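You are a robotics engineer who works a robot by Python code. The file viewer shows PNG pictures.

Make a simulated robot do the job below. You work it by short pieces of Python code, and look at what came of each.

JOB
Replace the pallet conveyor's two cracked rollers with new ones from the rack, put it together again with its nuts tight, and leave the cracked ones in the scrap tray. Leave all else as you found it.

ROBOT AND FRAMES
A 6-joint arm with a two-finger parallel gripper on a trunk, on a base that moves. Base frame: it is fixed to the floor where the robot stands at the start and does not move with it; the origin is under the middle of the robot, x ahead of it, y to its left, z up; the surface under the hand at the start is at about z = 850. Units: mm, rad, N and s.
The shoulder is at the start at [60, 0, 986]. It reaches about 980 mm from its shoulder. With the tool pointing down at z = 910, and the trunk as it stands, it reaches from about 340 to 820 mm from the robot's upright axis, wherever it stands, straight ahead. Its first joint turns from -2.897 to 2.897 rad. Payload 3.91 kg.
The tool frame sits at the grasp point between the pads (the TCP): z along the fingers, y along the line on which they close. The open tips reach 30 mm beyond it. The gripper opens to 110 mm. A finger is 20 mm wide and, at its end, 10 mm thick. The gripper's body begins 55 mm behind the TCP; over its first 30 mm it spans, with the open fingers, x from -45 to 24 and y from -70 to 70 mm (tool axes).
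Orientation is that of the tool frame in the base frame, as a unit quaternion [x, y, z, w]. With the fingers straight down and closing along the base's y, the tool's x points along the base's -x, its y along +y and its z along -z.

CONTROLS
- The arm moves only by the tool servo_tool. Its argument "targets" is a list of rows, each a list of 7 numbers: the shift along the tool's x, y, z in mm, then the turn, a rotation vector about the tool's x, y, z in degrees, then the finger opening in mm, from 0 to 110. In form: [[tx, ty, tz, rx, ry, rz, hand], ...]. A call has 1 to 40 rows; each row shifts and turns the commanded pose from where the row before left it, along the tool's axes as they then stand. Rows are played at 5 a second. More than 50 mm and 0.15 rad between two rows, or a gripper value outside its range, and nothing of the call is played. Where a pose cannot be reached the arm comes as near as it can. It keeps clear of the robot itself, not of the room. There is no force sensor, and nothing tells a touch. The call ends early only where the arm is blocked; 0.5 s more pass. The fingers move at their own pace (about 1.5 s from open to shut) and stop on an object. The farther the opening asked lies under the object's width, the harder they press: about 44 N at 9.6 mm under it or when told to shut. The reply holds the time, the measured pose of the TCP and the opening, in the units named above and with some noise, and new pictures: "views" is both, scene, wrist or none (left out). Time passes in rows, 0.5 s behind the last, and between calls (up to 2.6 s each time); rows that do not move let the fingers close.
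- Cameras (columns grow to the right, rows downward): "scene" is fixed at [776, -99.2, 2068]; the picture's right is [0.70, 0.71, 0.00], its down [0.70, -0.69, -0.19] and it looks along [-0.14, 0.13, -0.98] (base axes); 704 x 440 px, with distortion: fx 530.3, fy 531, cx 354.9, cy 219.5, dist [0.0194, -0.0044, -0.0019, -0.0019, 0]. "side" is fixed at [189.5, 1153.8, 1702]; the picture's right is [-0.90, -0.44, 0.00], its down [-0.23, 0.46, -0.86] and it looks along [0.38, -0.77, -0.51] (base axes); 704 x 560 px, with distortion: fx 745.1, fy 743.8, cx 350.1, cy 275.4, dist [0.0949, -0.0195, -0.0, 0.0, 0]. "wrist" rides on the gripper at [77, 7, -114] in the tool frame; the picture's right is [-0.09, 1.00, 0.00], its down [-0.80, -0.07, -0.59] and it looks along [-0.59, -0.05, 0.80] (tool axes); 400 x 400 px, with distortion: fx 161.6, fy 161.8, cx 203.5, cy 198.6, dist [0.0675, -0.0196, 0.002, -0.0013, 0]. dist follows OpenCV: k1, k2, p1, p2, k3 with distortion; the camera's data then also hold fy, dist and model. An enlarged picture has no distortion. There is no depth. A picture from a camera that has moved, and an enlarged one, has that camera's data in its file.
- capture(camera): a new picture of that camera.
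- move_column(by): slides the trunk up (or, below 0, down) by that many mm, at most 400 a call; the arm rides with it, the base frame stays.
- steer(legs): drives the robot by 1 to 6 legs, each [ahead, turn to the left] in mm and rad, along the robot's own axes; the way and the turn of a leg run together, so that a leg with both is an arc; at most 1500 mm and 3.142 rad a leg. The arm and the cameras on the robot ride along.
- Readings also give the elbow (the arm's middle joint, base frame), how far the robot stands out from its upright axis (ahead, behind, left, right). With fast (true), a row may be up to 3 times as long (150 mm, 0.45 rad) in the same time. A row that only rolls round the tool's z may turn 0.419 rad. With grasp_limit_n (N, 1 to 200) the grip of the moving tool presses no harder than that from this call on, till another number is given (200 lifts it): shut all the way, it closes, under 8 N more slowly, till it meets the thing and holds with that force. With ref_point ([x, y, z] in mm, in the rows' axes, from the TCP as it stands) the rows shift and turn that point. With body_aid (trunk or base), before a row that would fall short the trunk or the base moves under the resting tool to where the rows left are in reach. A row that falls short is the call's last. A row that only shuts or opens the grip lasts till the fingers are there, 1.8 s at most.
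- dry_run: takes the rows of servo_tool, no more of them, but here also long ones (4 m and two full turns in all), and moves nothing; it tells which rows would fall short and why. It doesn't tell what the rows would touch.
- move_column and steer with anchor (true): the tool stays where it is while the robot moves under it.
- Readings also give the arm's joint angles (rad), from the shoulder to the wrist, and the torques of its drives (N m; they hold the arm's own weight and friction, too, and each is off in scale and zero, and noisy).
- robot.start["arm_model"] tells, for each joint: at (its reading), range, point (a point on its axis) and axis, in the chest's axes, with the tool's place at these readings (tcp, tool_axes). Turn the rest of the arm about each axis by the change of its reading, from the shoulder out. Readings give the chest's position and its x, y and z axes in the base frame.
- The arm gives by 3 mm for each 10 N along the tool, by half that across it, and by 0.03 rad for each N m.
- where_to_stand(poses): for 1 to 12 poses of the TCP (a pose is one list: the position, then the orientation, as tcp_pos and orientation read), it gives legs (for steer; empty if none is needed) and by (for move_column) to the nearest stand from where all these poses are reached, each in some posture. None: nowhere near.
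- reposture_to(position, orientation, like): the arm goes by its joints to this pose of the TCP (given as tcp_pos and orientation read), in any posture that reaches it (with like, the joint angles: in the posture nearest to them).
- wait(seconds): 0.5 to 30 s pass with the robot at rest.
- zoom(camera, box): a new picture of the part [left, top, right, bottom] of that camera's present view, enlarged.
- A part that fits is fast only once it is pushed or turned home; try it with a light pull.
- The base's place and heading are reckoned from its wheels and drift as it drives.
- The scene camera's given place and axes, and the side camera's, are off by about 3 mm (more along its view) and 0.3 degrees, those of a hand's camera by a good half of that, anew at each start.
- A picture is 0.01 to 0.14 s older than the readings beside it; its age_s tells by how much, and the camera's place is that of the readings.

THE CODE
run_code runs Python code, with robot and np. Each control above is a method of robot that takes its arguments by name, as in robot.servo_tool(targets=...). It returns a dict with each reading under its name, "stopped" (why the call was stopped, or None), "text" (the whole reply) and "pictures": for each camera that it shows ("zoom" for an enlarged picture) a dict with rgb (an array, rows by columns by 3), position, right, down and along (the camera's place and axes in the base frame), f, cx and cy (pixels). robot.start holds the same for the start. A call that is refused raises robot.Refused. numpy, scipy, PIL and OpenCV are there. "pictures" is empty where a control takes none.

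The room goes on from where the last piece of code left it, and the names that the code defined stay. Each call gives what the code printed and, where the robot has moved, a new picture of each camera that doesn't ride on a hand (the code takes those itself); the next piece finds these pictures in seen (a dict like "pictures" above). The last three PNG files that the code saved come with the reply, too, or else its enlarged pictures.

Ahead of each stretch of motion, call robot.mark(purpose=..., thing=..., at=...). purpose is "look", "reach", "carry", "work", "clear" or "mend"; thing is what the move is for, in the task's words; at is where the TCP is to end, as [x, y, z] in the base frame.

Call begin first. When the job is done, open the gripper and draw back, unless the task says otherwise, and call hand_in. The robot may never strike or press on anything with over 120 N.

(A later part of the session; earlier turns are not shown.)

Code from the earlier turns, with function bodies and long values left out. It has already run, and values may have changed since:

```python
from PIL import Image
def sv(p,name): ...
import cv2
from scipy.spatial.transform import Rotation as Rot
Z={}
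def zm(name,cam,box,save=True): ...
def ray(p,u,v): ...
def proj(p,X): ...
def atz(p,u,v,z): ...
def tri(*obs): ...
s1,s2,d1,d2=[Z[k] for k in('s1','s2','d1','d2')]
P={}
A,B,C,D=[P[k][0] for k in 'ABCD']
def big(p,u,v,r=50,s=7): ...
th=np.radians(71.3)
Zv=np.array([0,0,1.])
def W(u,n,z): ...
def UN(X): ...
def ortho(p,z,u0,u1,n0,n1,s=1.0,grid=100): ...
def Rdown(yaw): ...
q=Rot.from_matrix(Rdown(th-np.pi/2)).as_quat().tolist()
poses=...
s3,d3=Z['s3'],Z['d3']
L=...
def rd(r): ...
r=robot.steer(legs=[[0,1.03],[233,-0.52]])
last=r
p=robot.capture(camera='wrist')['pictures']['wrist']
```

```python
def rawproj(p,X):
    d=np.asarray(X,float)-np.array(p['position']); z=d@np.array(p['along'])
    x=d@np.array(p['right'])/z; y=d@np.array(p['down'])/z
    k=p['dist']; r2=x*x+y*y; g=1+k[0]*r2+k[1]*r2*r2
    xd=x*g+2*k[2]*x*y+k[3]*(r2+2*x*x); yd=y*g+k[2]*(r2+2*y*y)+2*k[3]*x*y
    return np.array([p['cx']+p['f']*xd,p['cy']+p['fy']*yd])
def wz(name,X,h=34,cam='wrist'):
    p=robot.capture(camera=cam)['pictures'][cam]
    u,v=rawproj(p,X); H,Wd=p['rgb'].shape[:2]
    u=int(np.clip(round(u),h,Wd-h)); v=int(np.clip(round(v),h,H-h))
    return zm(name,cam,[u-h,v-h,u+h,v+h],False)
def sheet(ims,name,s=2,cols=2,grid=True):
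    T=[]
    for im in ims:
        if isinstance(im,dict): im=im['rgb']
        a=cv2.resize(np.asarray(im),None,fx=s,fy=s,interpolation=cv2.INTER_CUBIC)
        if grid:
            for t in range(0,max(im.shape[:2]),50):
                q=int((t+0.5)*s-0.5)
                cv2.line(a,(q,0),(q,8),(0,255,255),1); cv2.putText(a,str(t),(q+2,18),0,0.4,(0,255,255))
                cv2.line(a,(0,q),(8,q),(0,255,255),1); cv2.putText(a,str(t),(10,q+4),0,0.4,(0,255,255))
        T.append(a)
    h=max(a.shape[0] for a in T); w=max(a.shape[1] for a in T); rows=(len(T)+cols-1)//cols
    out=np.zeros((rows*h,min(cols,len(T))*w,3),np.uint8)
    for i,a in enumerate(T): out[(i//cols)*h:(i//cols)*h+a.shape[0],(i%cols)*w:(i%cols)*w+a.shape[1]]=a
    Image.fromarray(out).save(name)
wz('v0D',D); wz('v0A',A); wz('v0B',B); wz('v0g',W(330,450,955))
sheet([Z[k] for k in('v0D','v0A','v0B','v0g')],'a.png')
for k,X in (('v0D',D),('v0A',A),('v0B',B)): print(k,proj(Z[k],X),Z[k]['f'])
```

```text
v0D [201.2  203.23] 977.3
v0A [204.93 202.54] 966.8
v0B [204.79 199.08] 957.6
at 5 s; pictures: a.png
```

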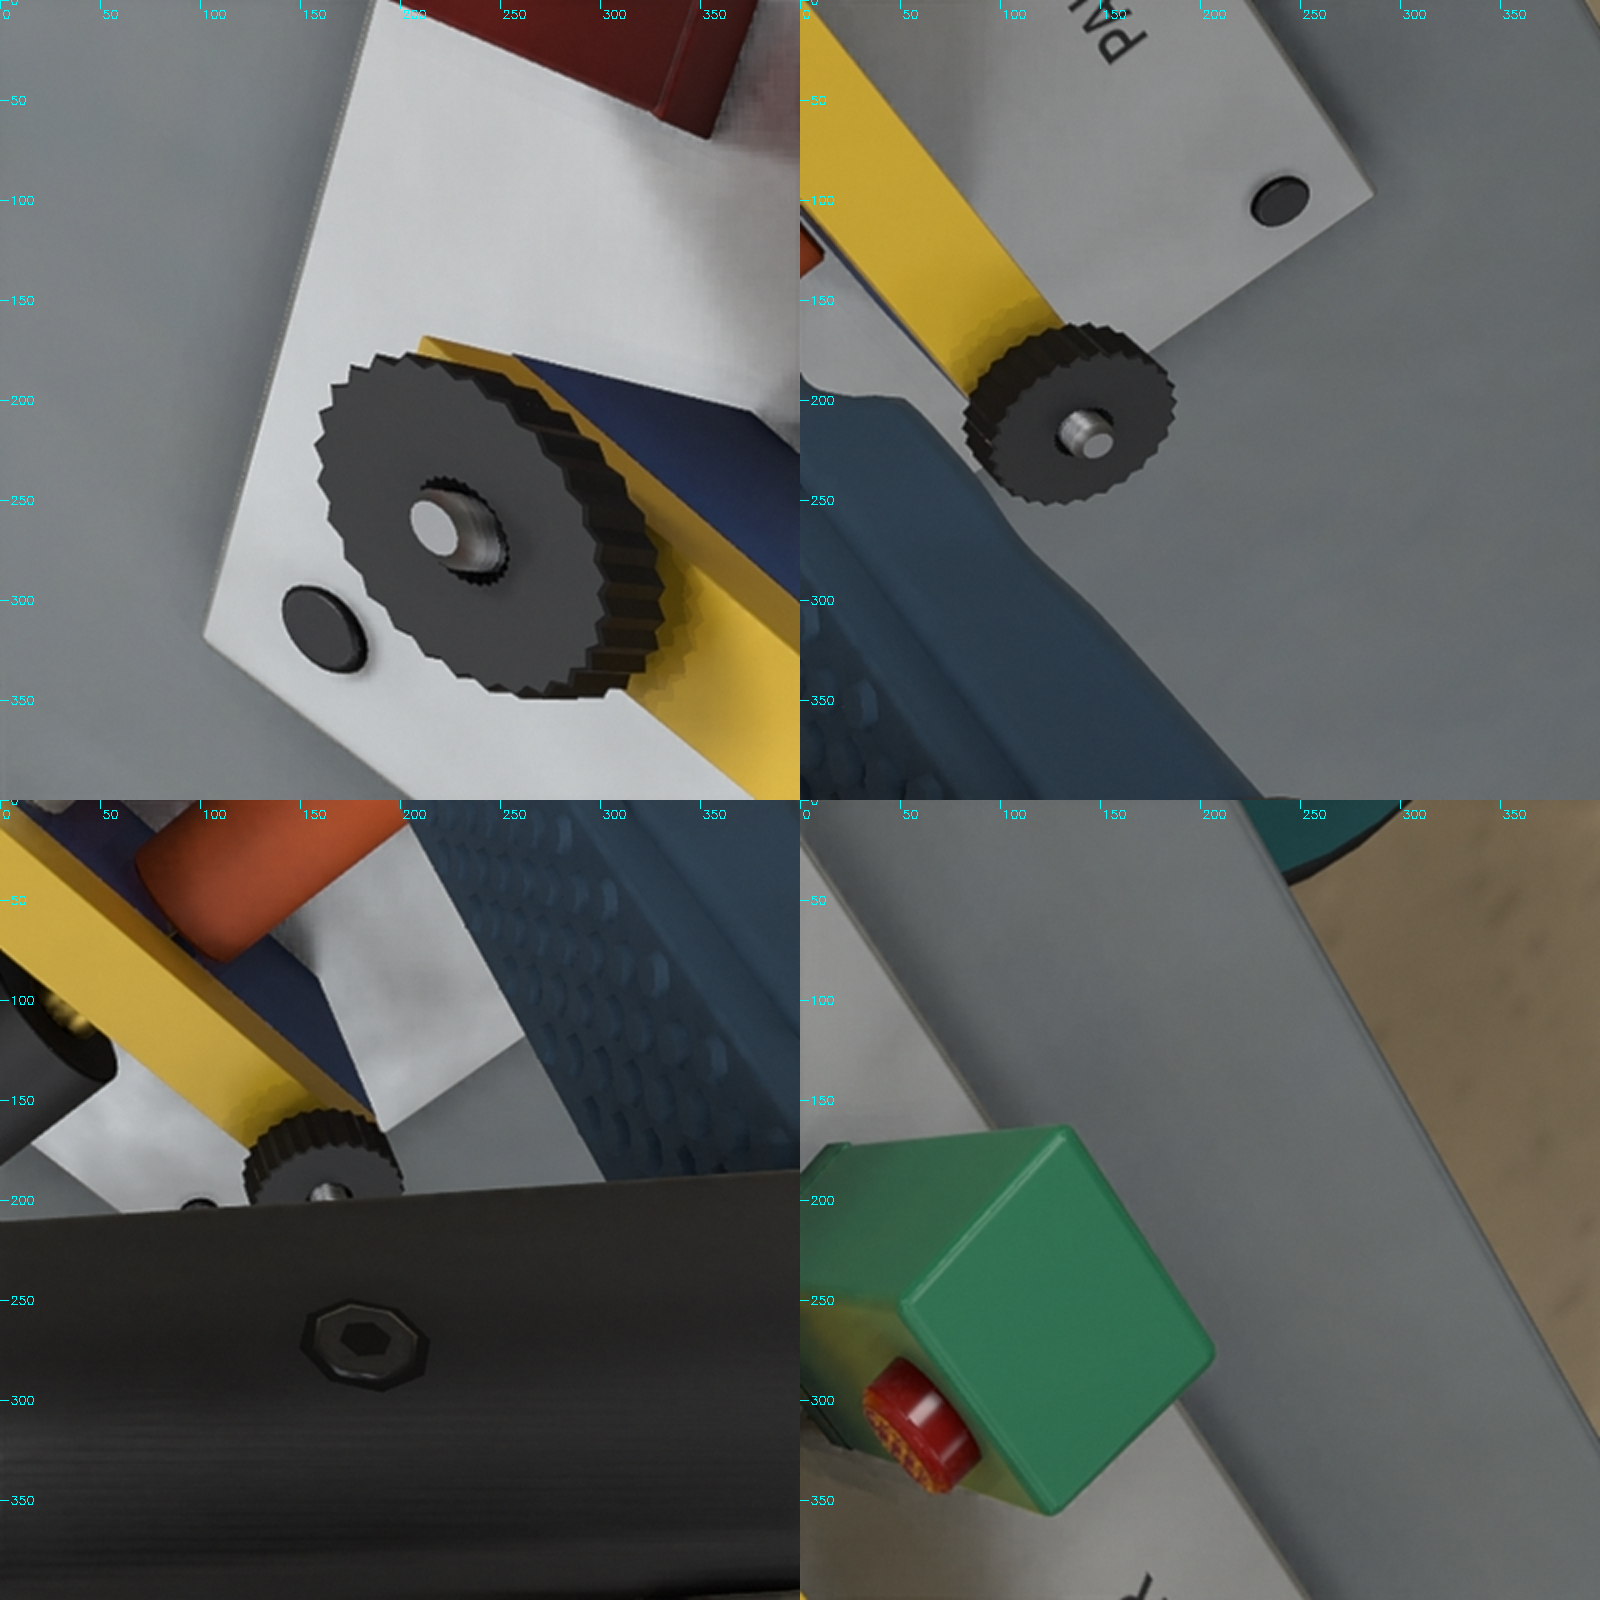

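```python
from scipy.optimize import least_squares
OBS=[]   # (view id, landmark, picture, u, v)
def ob(view,lm,p,u,v):
    if isinstance(p,str): p=Z[p]
    OBS.append((view,lm,{k:p[k] for k in('position','right','down','along','f','cx','cy')},u,v))
for lm,p,u,v in [('A',s1,315.5,67.5),('B',s1,417.5,258),('C',s2,229,104),('D',s2,328.5,316),('sC',s2,118.5,87),('sB',s1,514.5,339)]: ob('scene',lm,p,u,v)
for lm,p,u,v in [('A',d1,399,294.5),('B',d1,144,133),('C',d2,472,199),('D',d2,221,82),('sC',d2,651,386)]: ob('side',lm,p,u,v)
ob('v0','D','v0D',216.8,263.8); ob('v0','sD','v0D',161,313.3); ob('v0','A','v0A',148.8,221.8); ob('v0','sA','v0A',240.3,100.8)
def camfix(p,d):
    R=np.array([p['right'],p['down'],p['along']],float).T
    u_,_,vt=np.linalg.svd(R); R=u_@vt
    pos=np.array(p['position'],float)+R@d[:3]; R=R@Rot.from_rotvec(d[3:]*1e-3).as_matrix()
    q=dict(p); q.update(position=pos,right=R[:,0],down=R[:,1],along=R[:,2]); return q
def drift(p,g):
    Rz=Rot.from_rotvec([0,0,g[2]*1e-3]).as_matrix(); c=np.array([600,100,0.])
    q=dict(p); q.update(position=Rz@(np.array(p['position'])-c)+c+[g[0],g[1],0],right=Rz@p['right'],down=Rz@p['down'],along=Rz@p['along']); return q
def model(m):
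    t=m[3]*1e-3+np.radians(71.3); u=np.array([np.cos(t),np.sin(t),0]); n=np.array([np.sin(t),-np.cos(t),0]); c=np.array(m[:3])
    o={}
    for k,(a,b) in dict(A=(1,-1),B=(1,1),C=(-1,-1),D=(-1,1)).items():
        o[k]=c+u*a*m[4]+n*b*m[5]; o['s'+k]=c+u*a*m[6]+n*b*m[7]-Zv*m[8]
    return o,c,u,n,t
FREE={}
def BA(verbose=True):
    global CAL
    views=sorted({o[0] for o in OBS}-{'scene','side'}); fl=sorted(FREE)
    def un(x):
        i=30+6*len(views)
        return dict(m=x[:9],scene=x[9:15],side=x[15:21],w=x[21:27],g=x[27:30],v={k:x[30+6*j:36+6*j] for j,k in enumerate(views)},f={k:x[i+3*j:i+3+3*j] for j,k in enumerate(fl)})
    def res(x,det=False):
        s=un(x); Lm=model(s['m'])[0]; Lm.update(s['f']); out=[]
        for view,lm,p,u,v in OBS:
            q=drift(camfix(p,s[view]),s['g']) if view in('scene','side') else camfix(camfix(p,s['w']),s['v'][view])
            out+=list((proj(q,Lm[lm])-[u,v])/0.7)
        if det: return np.array(out).reshape(-1,2)*0.7
        out+=list(s['scene']/[3,3,5,5,5,5])+list(s['side']/[3,3,5,5,5,5])+list(s['w']/[1.7,1.7,2.5,3,3,3])+list(s['g']/[15,15,30])
        for k in views: out+=list(s['v'][k]/[.5,.5,.5,2,2,2])
        out+=[(s['m'][4]-175)/0.5,(s['m'][5]-55)/0.3]
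        return np.array(out)
    x0=np.r_[(A+B+C+D)/4,0,175,55,222,105,74,np.zeros(21+6*len(views)),np.array([FREE[k] for k in fl]).ravel()]
    s=least_squares(res,x0); CAL=un(s.x); sd=un(np.sqrt(np.diag(np.linalg.inv(s.jac.T@s.jac))))
    CAL['L'],CAL['c'],CAL['u'],CAL['n'],CAL['t']=model(CAL['m']); CAL['L'].update(CAL['f'])
    if verbose:
        print('cost',2*s.cost,'nobs',len(OBS),'maxres',np.abs(res(s.x,True)).max())
        for k in('m','w','g','scene','side'): print(k,CAL[k],'+-',sd[k])
        for k in 'ABCD': print(k,CAL['L'][k])
        for k in fl: print(k,CAL['L'][k],sd['f'][k])
def cw(p): return camfix(Z[p] if isinstance(p,str) else p,CAL['w'])
def cf(p,which): return drift(camfix(Z[p] if isinstance(p,str) else p,CAL[which]),CAL['g'])
BA()
# ---- motion helpers
def yaw_of(q):
    R=Rot.from_quat(q).as_matrix(); return np.arctan2(-R[1,0],-R[0,0])
CMD=dict(p=np.array(last['tcp_pos'],float),yaw=0.496,g=110.)
LOG=[]
def rows_from(poses):
    p,y=CMD['p'].copy(),CMD['yaw']; rows=[]
    for P_,Y,G in poses:
        d=Rdown(y).T@(P_-p); rows.append([*map(float,d),0.,0.,float(-np.degrees(Y-y)),float(G)]); p,y=P_,Y
    return rows
def play(poses,show=True,**kw):
    global last
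    for i in range(0,len(poses),40):
        ch=poses[i:i+40]
        r=robot.servo_tool(targets=rows_from(ch),**kw); last=r
        CMD.update(p=np.array(ch[-1][0],float),yaw=ch[-1][1],g=ch[-1][2])
        e=np.array(r['tcp_pos'])-CMD['p']; er=Rot.from_matrix(Rot.from_quat(r['orientation']).as_matrix()@Rdown(CMD['yaw']).T).as_rotvec()*1e3
        LOG.append((r['time'],CMD['p'].copy(),CMD['yaw'],e,er,r['joint angles'],r['joint torques'],r['gripper_width']))
        if show: print('t',r['time'],'cmd',CMD['p'],'yaw %.1f'%np.degrees(CMD['yaw']),'err',e,'mrad',er,'w',r['gripper_width'],'q7',r['joint angles'][-1],'tau',r['joint torques'],r['stopped'] or '')
        if r['stopped']: print(r['text']); raise RuntimeError('stopped')
    return r
def seg(p0,y0,g0,p1,y1,g1,v=40,w=0.14,n=None,ease=True):
    p0,p1=np.array(p0,float),np.array(p1,float)
    k=1.3 if ease else 1
    if n is None: n=max(1,int(np.ceil(k*max(np.linalg.norm(p1-p0)/v,abs(y1-y0)/w))))
    t=np.arange(1,n+1)/n
    s=(0.4*t+0.6*(3*t*t-2*t**3)) if ease else t
    return [(p0+(p1-p0)*a,y0+(y1-y0)*a,g1) for a in s]
def to(p=None,yaw=None,g=None,frm=None,**kw):
    p0,y0,g0=frm if frm else (CMD['p'],CMD['yaw'],CMD['g'])
    return seg(p0,y0,g0,p0 if p is None else p,y0 if yaw is None else yaw,g0 if g is None else g,**kw)
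print(np.degrees(yaw_of(last['orientation'])))
```

```text
cost 12.224410221214711 nobs 15 maxres 0.6064022373538478
m [622.61 114.58 937.6   -8.25 175.24  55.1  222.32 104.93  75.66] +- [2.07 1.92 2.12 3.68 0.38 0.15 0.56 0.28 0.4 ]
w [ 0.05  0.49 -1.58  1.48  1.51  1.04] +- [1.69 1.64 2.2  2.22 2.35 2.66]
g [ 4.61 -2.59 -5.81] +- [3.72 3.73 4.59]
scene [ 0.66  0.31  2.55 -6.    6.76  0.58] +- [2.71 2.72 2.7  2.69 2.12 2.98]
side [ 0.55  1.4   3.16 -1.94 -0.15  1.12] +- [2.73 2.36 3.66 1.5  2.36 2.11]
A [628.12 298.2  937.6 ]
B [732.21 262.01 937.6 ]
C [513.01 -32.84 937.6 ]
D [617.1  -69.04 937.6 ]
28.48976851452169
at 5 s; pictures: none, as the robot has not moved
```

```python
Dn=CAL['L']['D']
robot.mark(purpose='reach',thing='nut',at=[617,-69,952])
play(to([625,0,1030],np.radians(-85),46))
Lm=CAL['L']
for k in 'ABCD':
    p=robot.capture(camera='wrist')['pictures']['wrist']; print(k,rawproj(p,Lm[k]),rawproj(p,Lm['s'+k]))
sv(p,'w.png')
wz('v1D',Lm['D']); wz('v1C',Lm['C']); wz('v1sC',Lm['sC']); wz('v1sD',Lm['sD'])
sheet([Z[k] for k in('v1D','v1C','v1sC','v1sD')],'a.png')
for k in('D','C','sC','sD'): print(k,proj(cw('v1'+k),Lm[k]))
```

```text
t 9.2 cmd [ 625.    0. 1030.] yaw -85.0 err [ 0.   0.8 -1.1] mrad [1.35 1.47 1.85] w 45.6 q7 1.031 tau [0.86, -12.34, -0.65, -7.39, 0.01, -0.08, -0.06] 
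A [ -2600.5  161563.91] [ 2795.55 39298.37]
B [-3619.23  9626.39] [-386.95 1354.3 ]
C [124.39 175.46] [110.43 169.14]
D [199.06 196.62] [214.9  199.07]
D [198.37 197.6 ]
C [199.82 203.55]
sC [199.41 202.43]
sD [197.82 200.54]
at 9 s; pictures: scene, side, w.png, a.png
```

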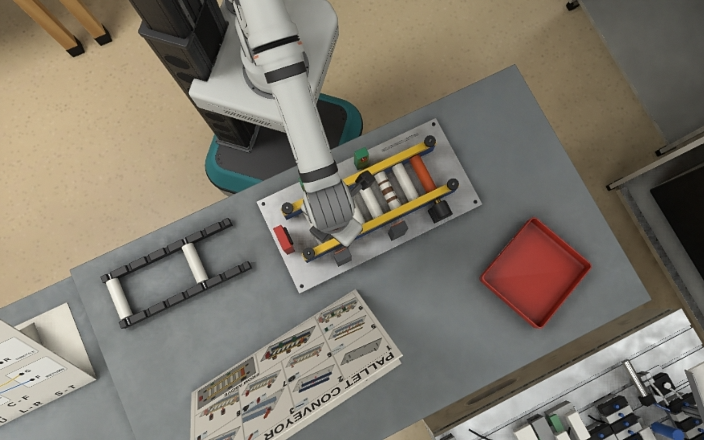

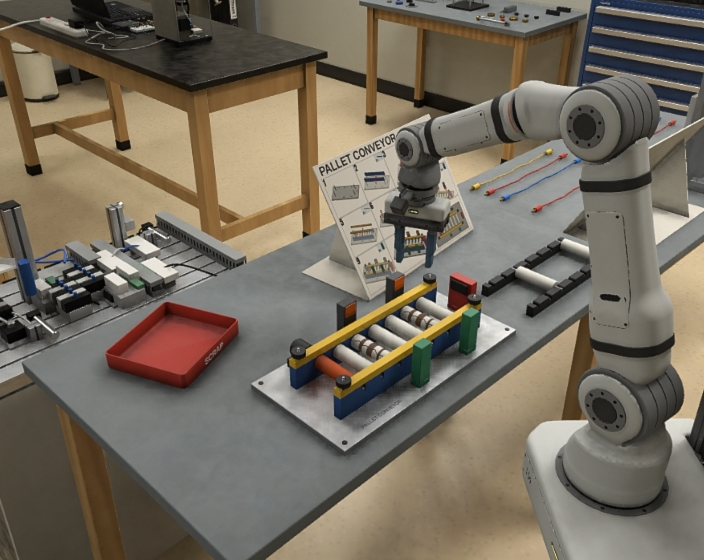

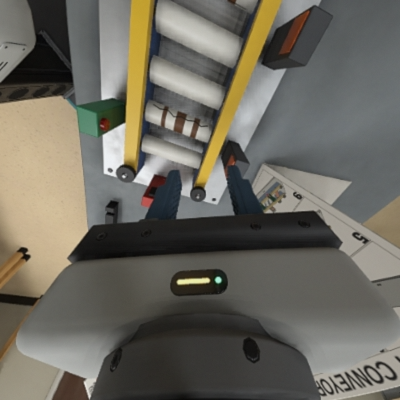

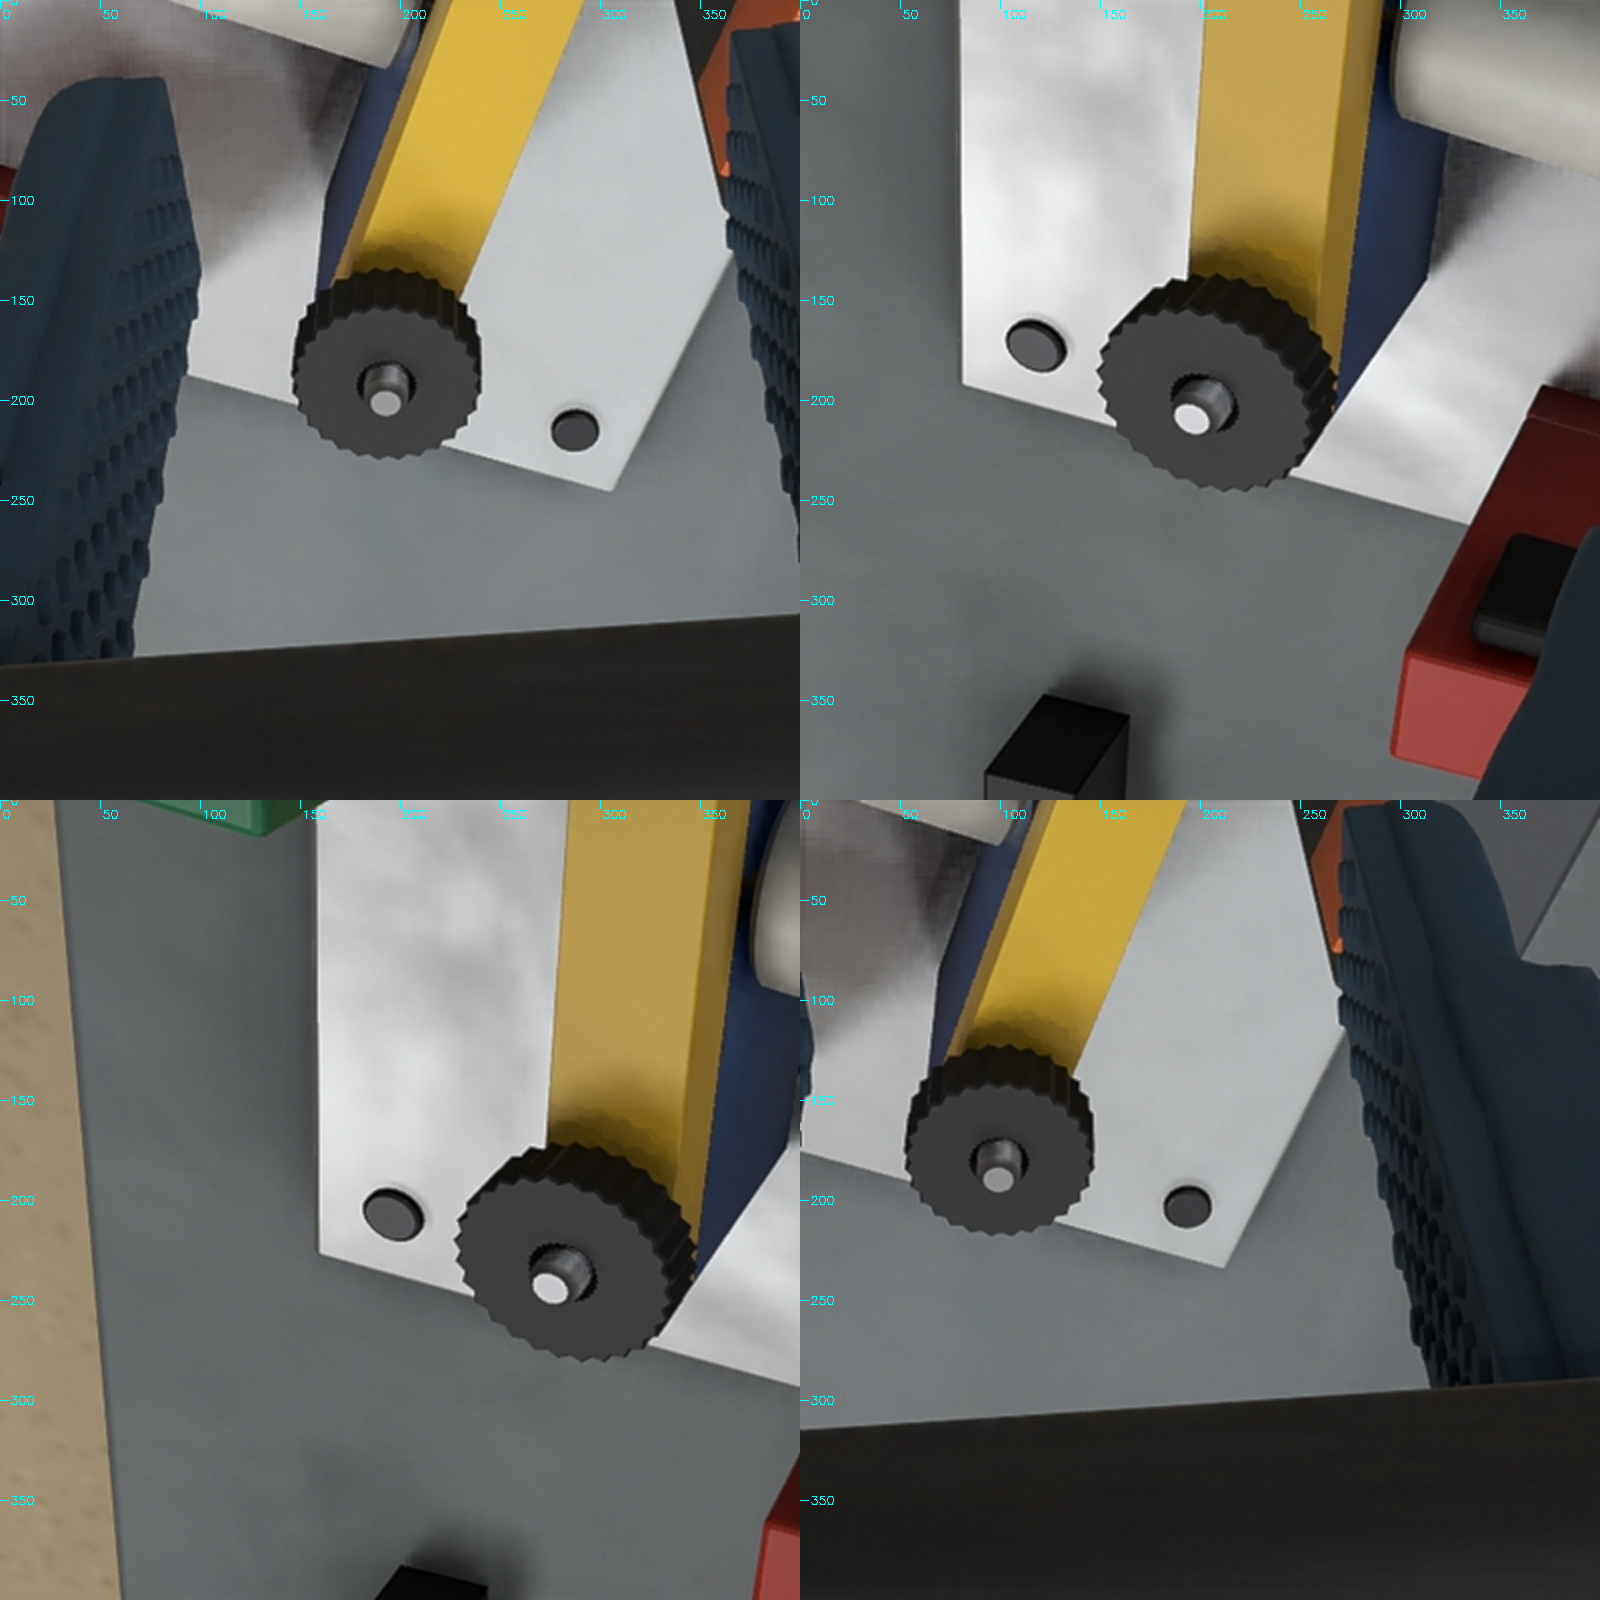

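```python
def sob(view,lm,name,x,y,s=2):
    ob(view,lm,name,((x%(400*s))+0.5)/s-0.5,((y%(400*s))+0.5)/s-0.5)
sob('v1','D','v1D',385.5,402.5); sob('v1','sD','v1D',575,431); sob('v1','C','v1C',1191,419); sob('v1','sC','v1C',1035,347)
BA(); Lm=CAL['L']
Dn=Lm['D']
play(to([Dn[0],Dn[1],985],np.radians(-195),46))
p=robot.capture(camera='wrist')['pictures']['wrist']; sv(p,'w.png')
for k in 'ABCD': print(k,rawproj(p,Lm[k]),rawproj(p,Lm['s'+k]))
wz('v2D',Lm['D']); wz('v2C',Lm['C']); wz('v2sD',Lm['sD']); zm('v2f','wrist',[150,130,260,240],False)
sheet([Z[k] for k in('v2D','v2C','v2sD','v2f')],'a.png')
for k in('D','C','sD'): print(k,proj(cw('v2'+k),Lm[k]))
```

```text
cost 13.90934489040145 nobs 19 maxres 0.6876390150458178
m [621.39 114.45 937.72  -7.12 175.27  55.07 222.41 104.91  75.64] +- [0.6  0.62 2.01 3.39 0.37 0.14 0.52 0.27 0.39]
w [ 0.4  -0.07 -2.39  2.12  1.9   1.39] +- [0.57 1.15 1.56 1.72 2.17 2.57]
g [ 3.61 -2.69 -5.  ] +- [3.22 3.28 4.39]
scene [ 0.56  0.18  2.23 -6.02  6.7   0.17] +- [2.7  2.71 2.66 2.67 2.12 2.94]
side [ 0.45  1.39  3.33 -1.92  0.06  0.73] +- [2.72 2.34 3.65 1.49 2.35 2.05]
A [626.73 298.09 937.72]
B [730.8  262.04 937.72]
C [511.98 -33.13 937.72]
D [616.05 -69.19 937.72]
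t 13.2 cmd [616.05 -69.19 985.  ] yaw -195.0 err [-0.05  2.09 -0.5 ] mrad [ 5.69 -2.77  3.17] w 45.6 q7 2.813 tau [-0.01, -13.36, -0.53, -7.2, 0.01, -0.19, -0.04] 
A [-39.74 239.01] [  2.82 225.85]
B [-103.91  171.68] [-92.31 112.96]
C [205.7  234.93] [228.72 222.56]
D [205.09 166.38] [242.19 102.53]
D [196.11 205.99]
C [195.07 201.73]
sD [192.97 203.54]
at 13 s; pictures: scene, side, w.png, a.png
```

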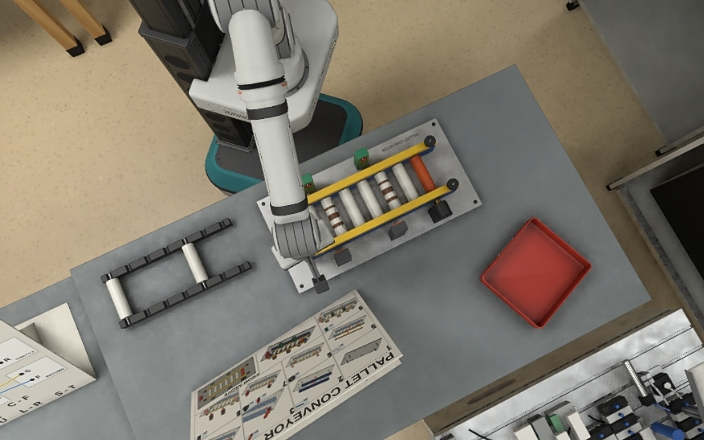

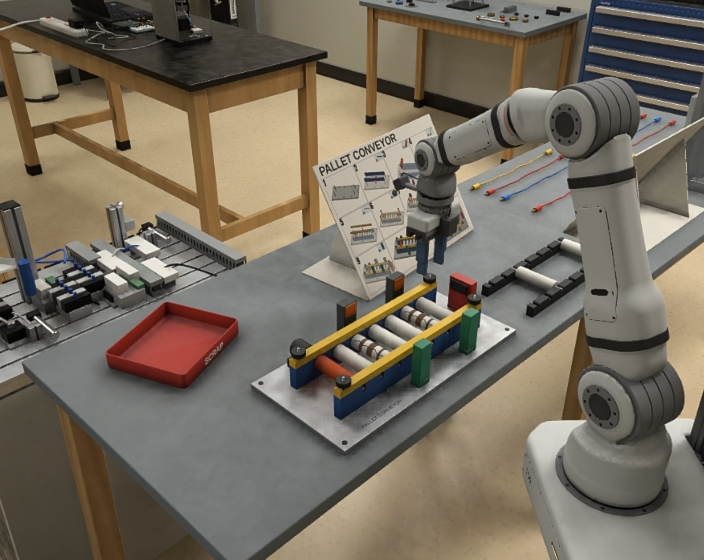

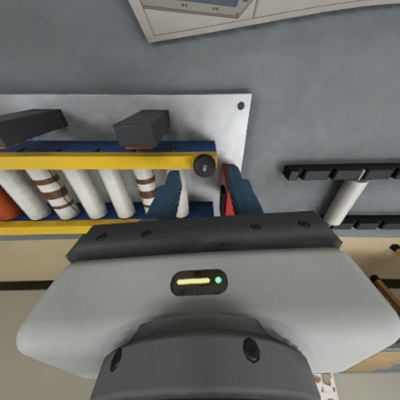

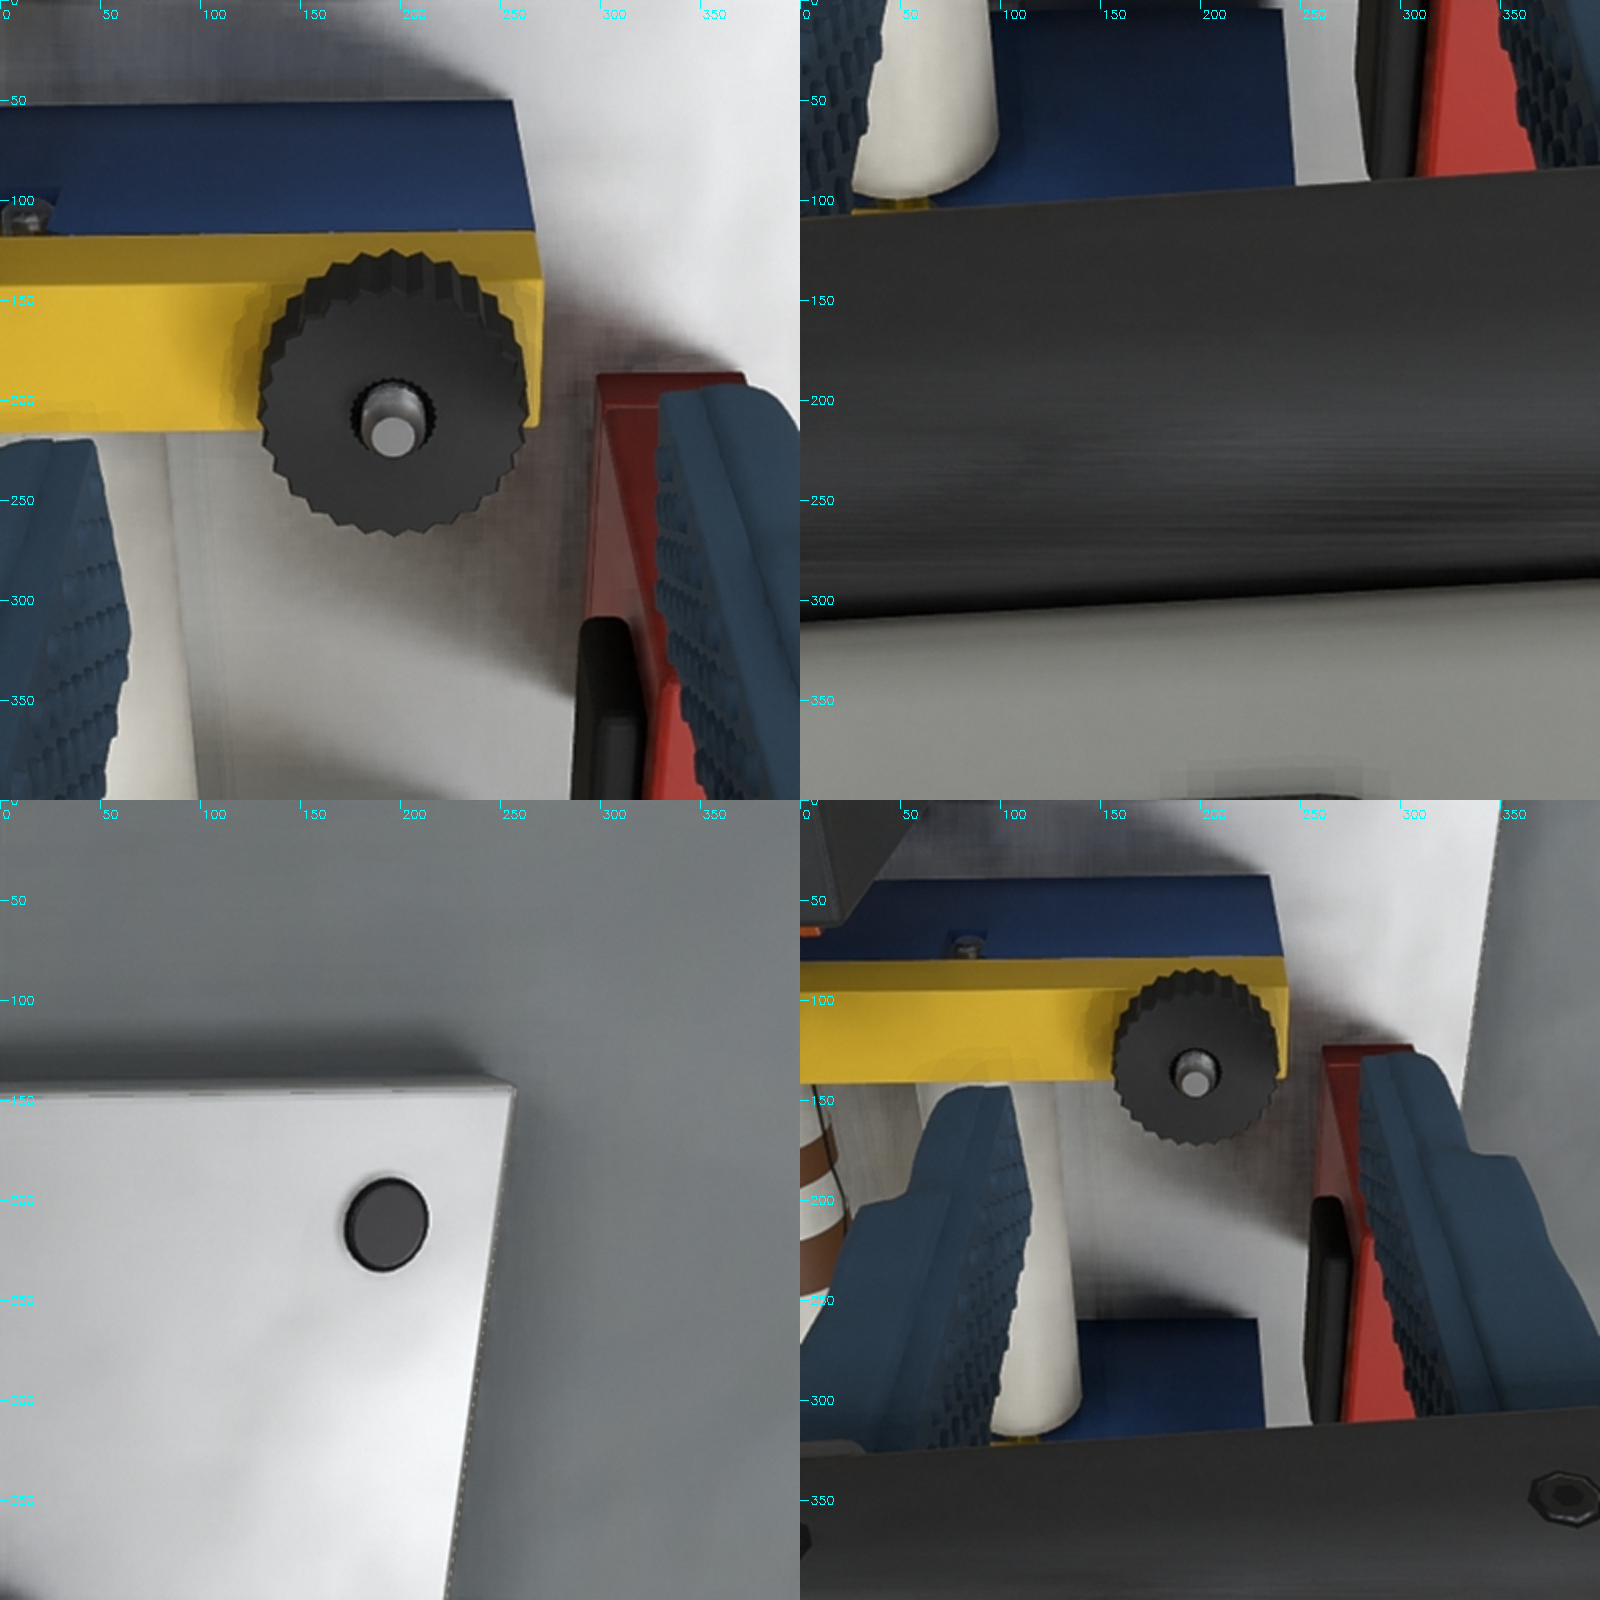

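```python
sob('v2','D','v2D',392.5,436); sob('v2','sD','v2sD',388,1224.5)
BA(); Lm=CAL['L']
def tool(r=None):
    r=r or last
    return np.array(r['tcp_pos'],float),Rot.from_quat(r['orientation']).as_matrix()
def overlay(p,lines,s=2,col=(0,255,0)):
    a=cv2.resize(np.asarray(p['rgb']),None,fx=s,fy=s,interpolation=cv2.INTER_CUBIC)
    for Ls in lines:
        q=(proj(p,np.array(Ls))+0.5)*s-0.5
        cv2.polylines(a,[np.round(q*16).astype(np.int32)],False,col,1,cv2.LINE_AA,4)
    return a
def fingers(w=None):
    t,R=tool(); w=w or last['gripper_width']; out=[]
    for sg in(1,-1):
        a,b=sg*w/2,sg*(w/2+10)
        out.append([t+R@np.array(v) for v in[(10,a,0),(10,a,30),(-10,a,30),(-10,b,30),(10,b,30),(10,a,30)]])
    return out
def circ(c,r,n=40): 
    t=np.linspace(0,2*np.pi,n); return np.array(c)+r*np.c_[np.cos(t),np.sin(t),0*t]
def fz(name,X,cam,hw=59):
    p=robot.start['pictures'][cam]; u,v=rawproj(drift(camfix(p,CAL[cam]),CAL['g']),X)
    H,Wd=p['rgb'].shape[:2]; hh=int(hw*H/Wd)
    u=int(np.clip(round(u),hw,Wd-hw)); v=int(np.clip(round(v),hh,H-hh))
    return cf(zm(name,cam,[u-hw,v-hh,u+hw,v+hh],False),cam)
Dn=Lm['D']
nutl=[circ(Dn,2.1),circ(Dn-Zv*5,13),circ(Dn-Zv*17,13)]
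Image.fromarray(overlay(fz('x',Dn+Zv*10,'side'),fingers()+nutl)).save('a.png')
Image.fromarray(overlay(cw('v2f'),fingers()+nutl,3)).save('b.png')
```

```text
cost 20.80951585841118 nobs 21 maxres 0.810249433183003
m [620.91 114.67 938.65  -7.9  175.03  54.96 222.21 104.85  75.72] +- [0.5  0.46 1.96 3.07 0.35 0.13 0.49 0.26 0.36]
w [ 0.38 -0.48 -2.84  1.57  1.09  1.91] +- [0.46 1.14 1.51 1.68 2.01 2.4 ]
g [ 3.27 -2.92 -5.83] +- [3.21 3.27 4.19]
scene [ 0.75 -0.3   2.85 -5.87  6.77  0.18] +- [2.7  2.71 2.63 2.65 2.11 2.93]
side [ 0.48  0.82  4.16 -2.03  0.08  0.81] +- [2.72 2.33 3.62 1.48 2.35 2.05]
A [626.41 298.04 938.65]
B [730.25 261.98 938.65]
C [511.56 -32.64 938.65]
D [615.4  -68.7  938.65]
at 13 s; pictures: a.png, b.png
```

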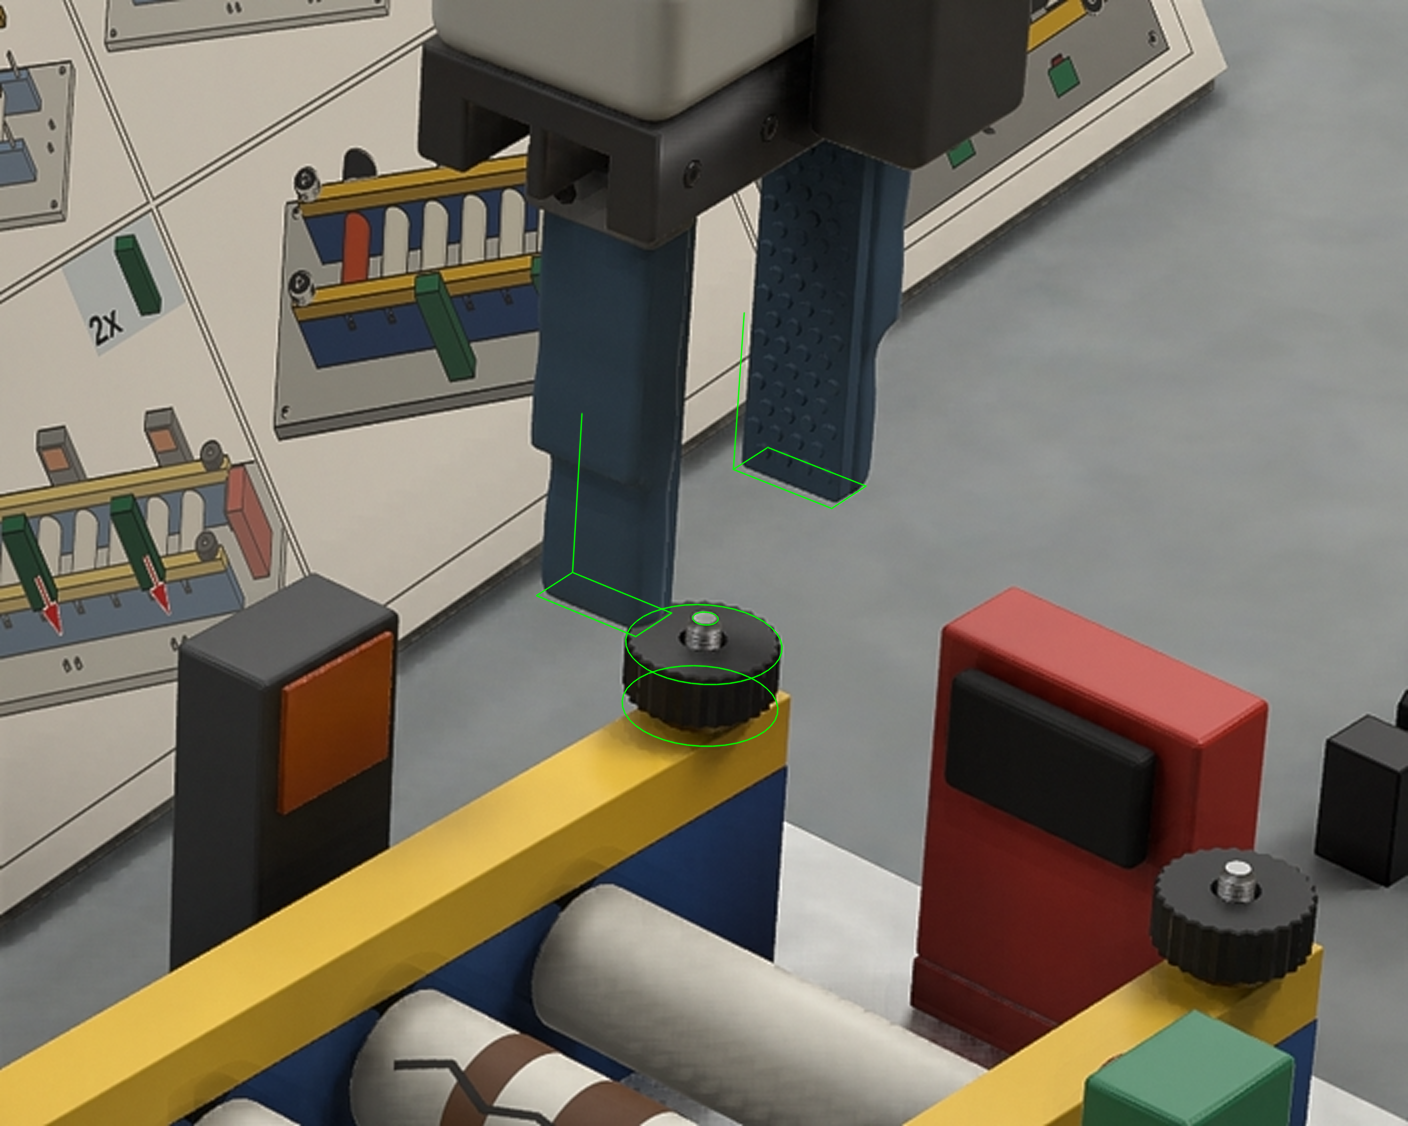

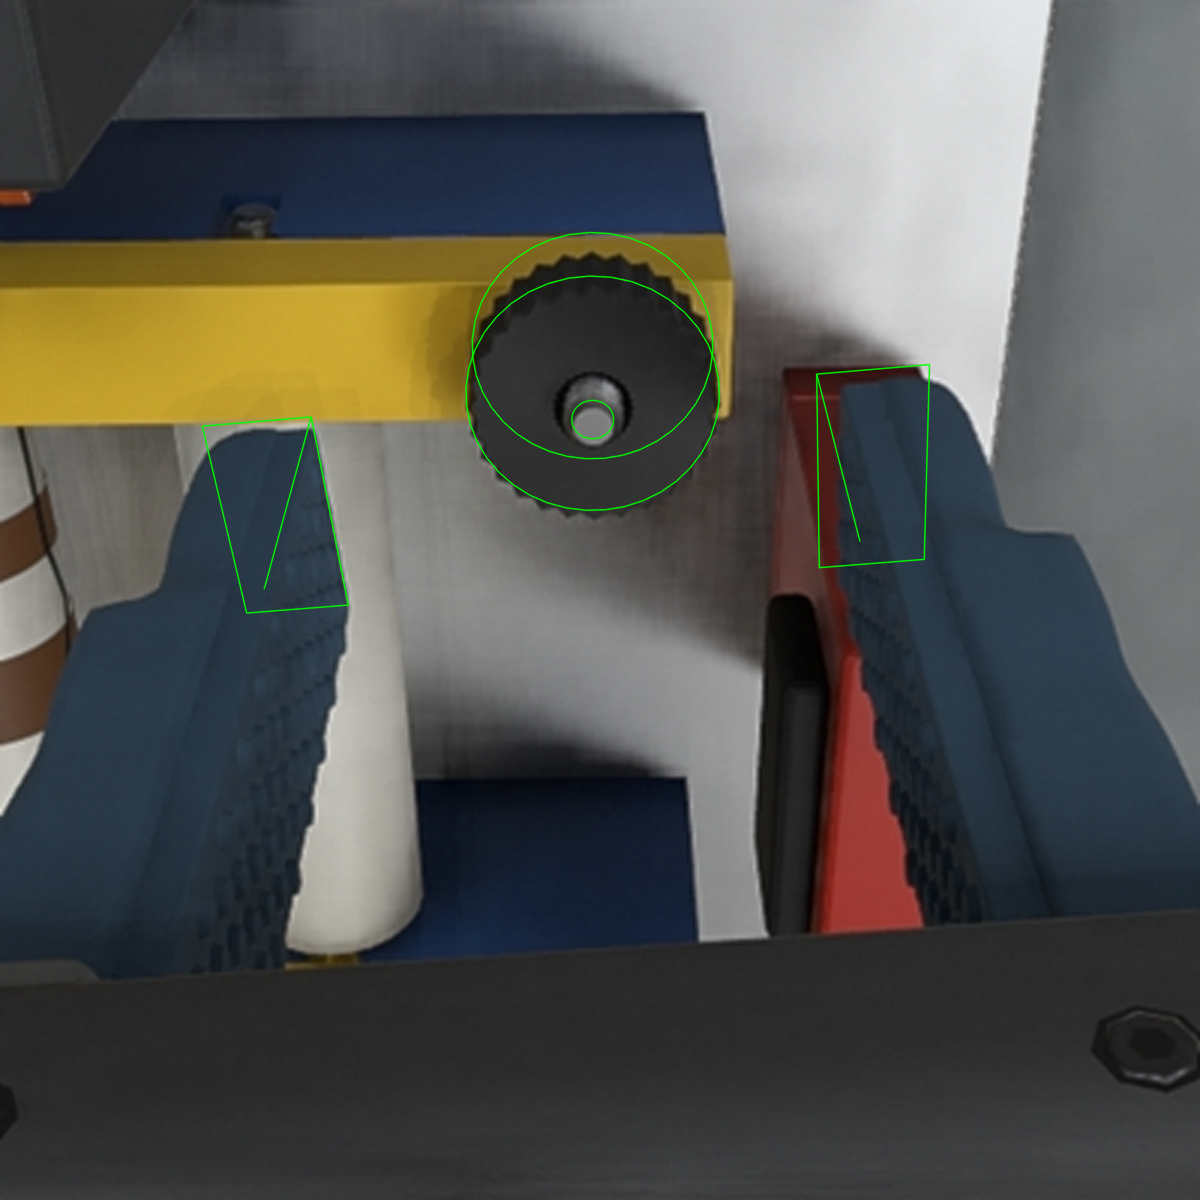

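```python
Image.fromarray(np.vstack([np.hstack([big(Z['w2'],100,270,25,12),big(Z['w2'],345,250,25,12)]),np.hstack([big(Z['v2D'],45,225,25,12),big(Z['v2D'],335,200,25,12)])])).save('a.png')
t,R=tool(); p=Z['v2D']; print(R.T@(p['position']-t), R.T@p['right'],R.T@p['down'],R.T@p['along'])
t0,R0=tool(robot.start); p=Z['w2']; print(R0.T@(p['position']-t0), (R0.T@p['right']).tolist(),(R0.T@p['down']).tolist(),(R0.T@p['along']).tolist())
```

```text
[  76.36    7.05 -115.35] [-0.09  1.   -0.  ] [-0.8  -0.07 -0.59] [-0.59 -0.05  0.81]
[  77.2     5.17 -114.61] [-0.0881, 0.996096207803792, -0.002892196207803792] [-0.8007, -0.07258965601034399, -0.5947560103439896] [-0.5926, -0.050092298207701794, 0.8039017922982076]
at 13 s; pictures: a.png
```

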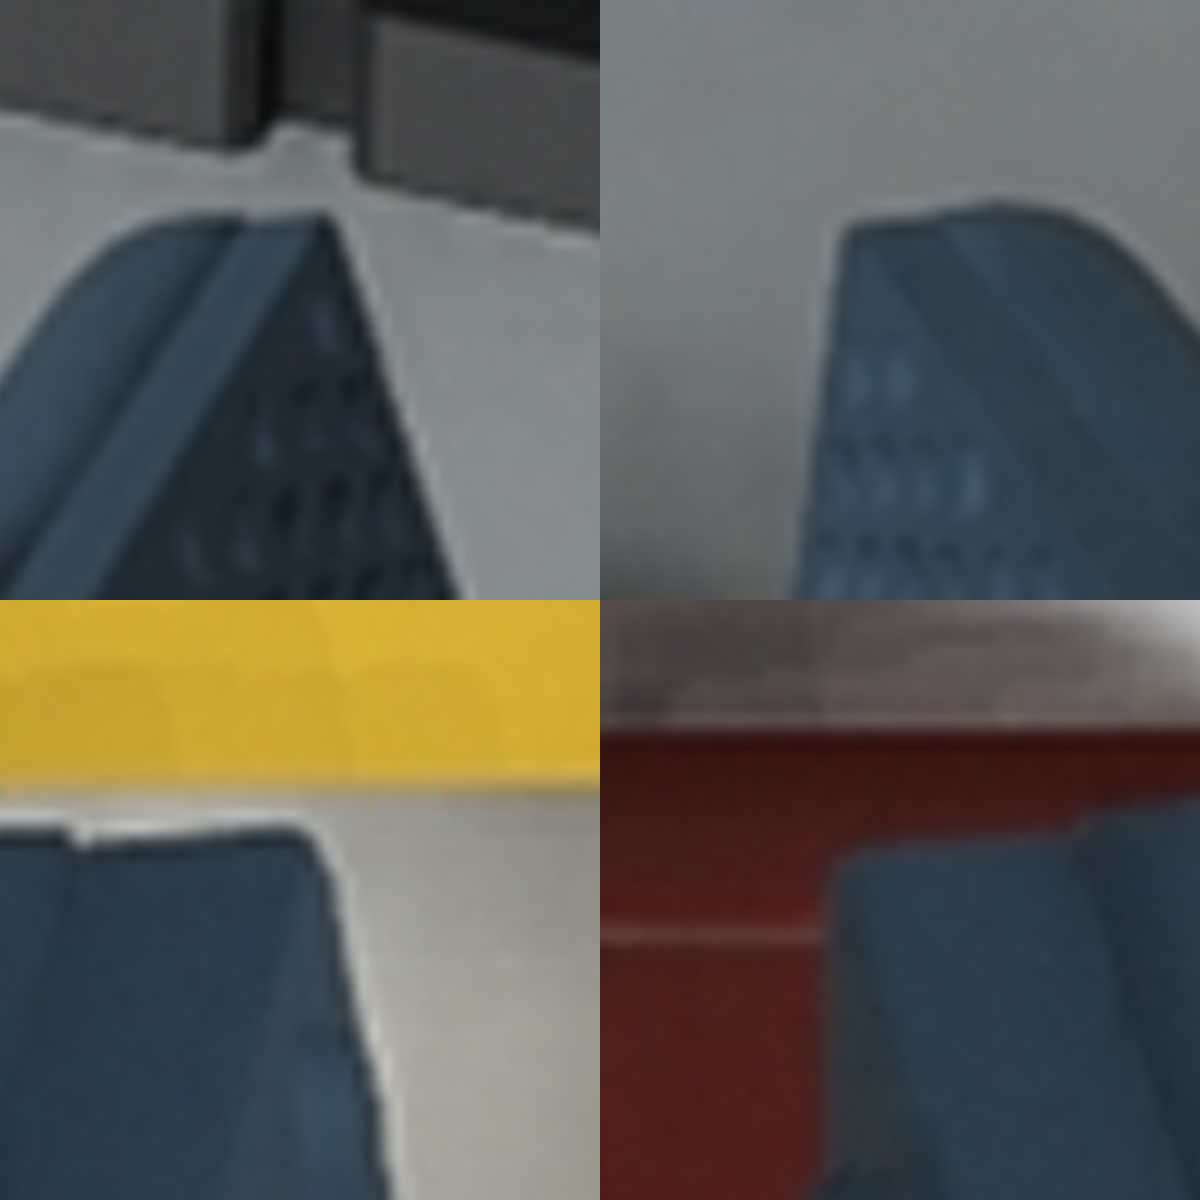

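```python
def camT(p):
    R=np.array([p['right'],p['down'],p['along']],float).T; u_,_,vt=np.linalg.svd(R); return np.array(p['position'],float),u_@vt
pc,Rc=camT(Z['w2']); R0=Rdown(0); 
CT=dict(t=np.array([76.6,6.6,-114.2]),R=R0.T@Rc)
print(R0.T@(pc-np.array([397.7,-280.6,1066])),CT['R'].tolist())
def toolcam(p=None):
    p=p or robot.capture(camera='wrist')['pictures']['wrist']
    pc,Rc=camT(p); R=Rc@CT['R'].T; return pc-R@CT['t'],R
for k,(pp,yy) in dict(v0D=([640.6,113.7,1066.3],0.496),v1D=(LOG[0][1],LOG[0][2]),v2D=(LOG[1][1],LOG[1][2])).items():
    t,R=toolcam(Z[k]); print(k,t-pp,Rot.from_matrix(R@Rdown(yy).T).as_rotvec()*1e3)
print([ (l[3],l[4]) for l in LOG])
def intool(p):
    q=dict(p); q.update(position=CT['t'],right=CT['R'][:,0],down=CT['R'][:,1],along=CT['R'][:,2]); return q
FO=[('w2',75+330/12,245+213/12,-55),('w2',320+243/12,225+228/12,55),('v2D',20+322/12,200+224/12,-23),('v2D',310+236/12,175+255/12,23)]
def fres(x):
    out=[]
    for k,u,v,y in FO:
        out+=list((proj(camfix(intool(Z[k]),x[:6]),[x[6],y+np.sign(y)*x[7],x[8]])-[u,v])/0.7)
    return np.r_[out,x[:6]/[1.7,1.7,2.5,3,3,3],(x[6]-9.5)/0.7,(x[7]-0.5)/1,(x[8]-29.5)/0.7]
s=least_squares(fres,np.r_[np.zeros(6),9.5,0.5,29.5]); print(s.x,fres(s.x)[:8]); print(fres(np.r_[CAL['w'],9.5,0.5,29.5])[:8]*0.7)
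```

```text
[  76.5    6.2 -114.1] [[-0.08812285205069785, -0.8006504828671223, -0.592615530703587], [0.9961092003386715, -0.07137327144335244, -0.05169445931746955], [-0.0009077153203667143, -0.5948652455877016, 0.8038249284793176]]
v0D [-0.85 -0.6  -0.62] [-1.97 -2.01 -0.33]
v1D [-0.97  1.43 -2.17] [0.96 2.37 3.89]
v2D [-0.12  1.58  0.45] [ 4.19 -5.04  2.57]
[(array([ 0. ,  0.8, -1.1]), array([1.35, 1.47, 1.85])), (array([-0.05,  2.09, -0.5 ]), array([ 5.69, -2.77,  3.17]))]
[-0.2  -0.85 -1.66  0.49  0.82 -1.34  9.3   0.44 29.52] [ 0.64  0.2   0.87 -0.26 -0.21  0.17 -0.34 -0.18]
[-0.44  0.19 -1.75 -0.79 -3.94 -0.25 -5.38 -1.32]
at 13 s; pictures: none, as the robot has not moved
```

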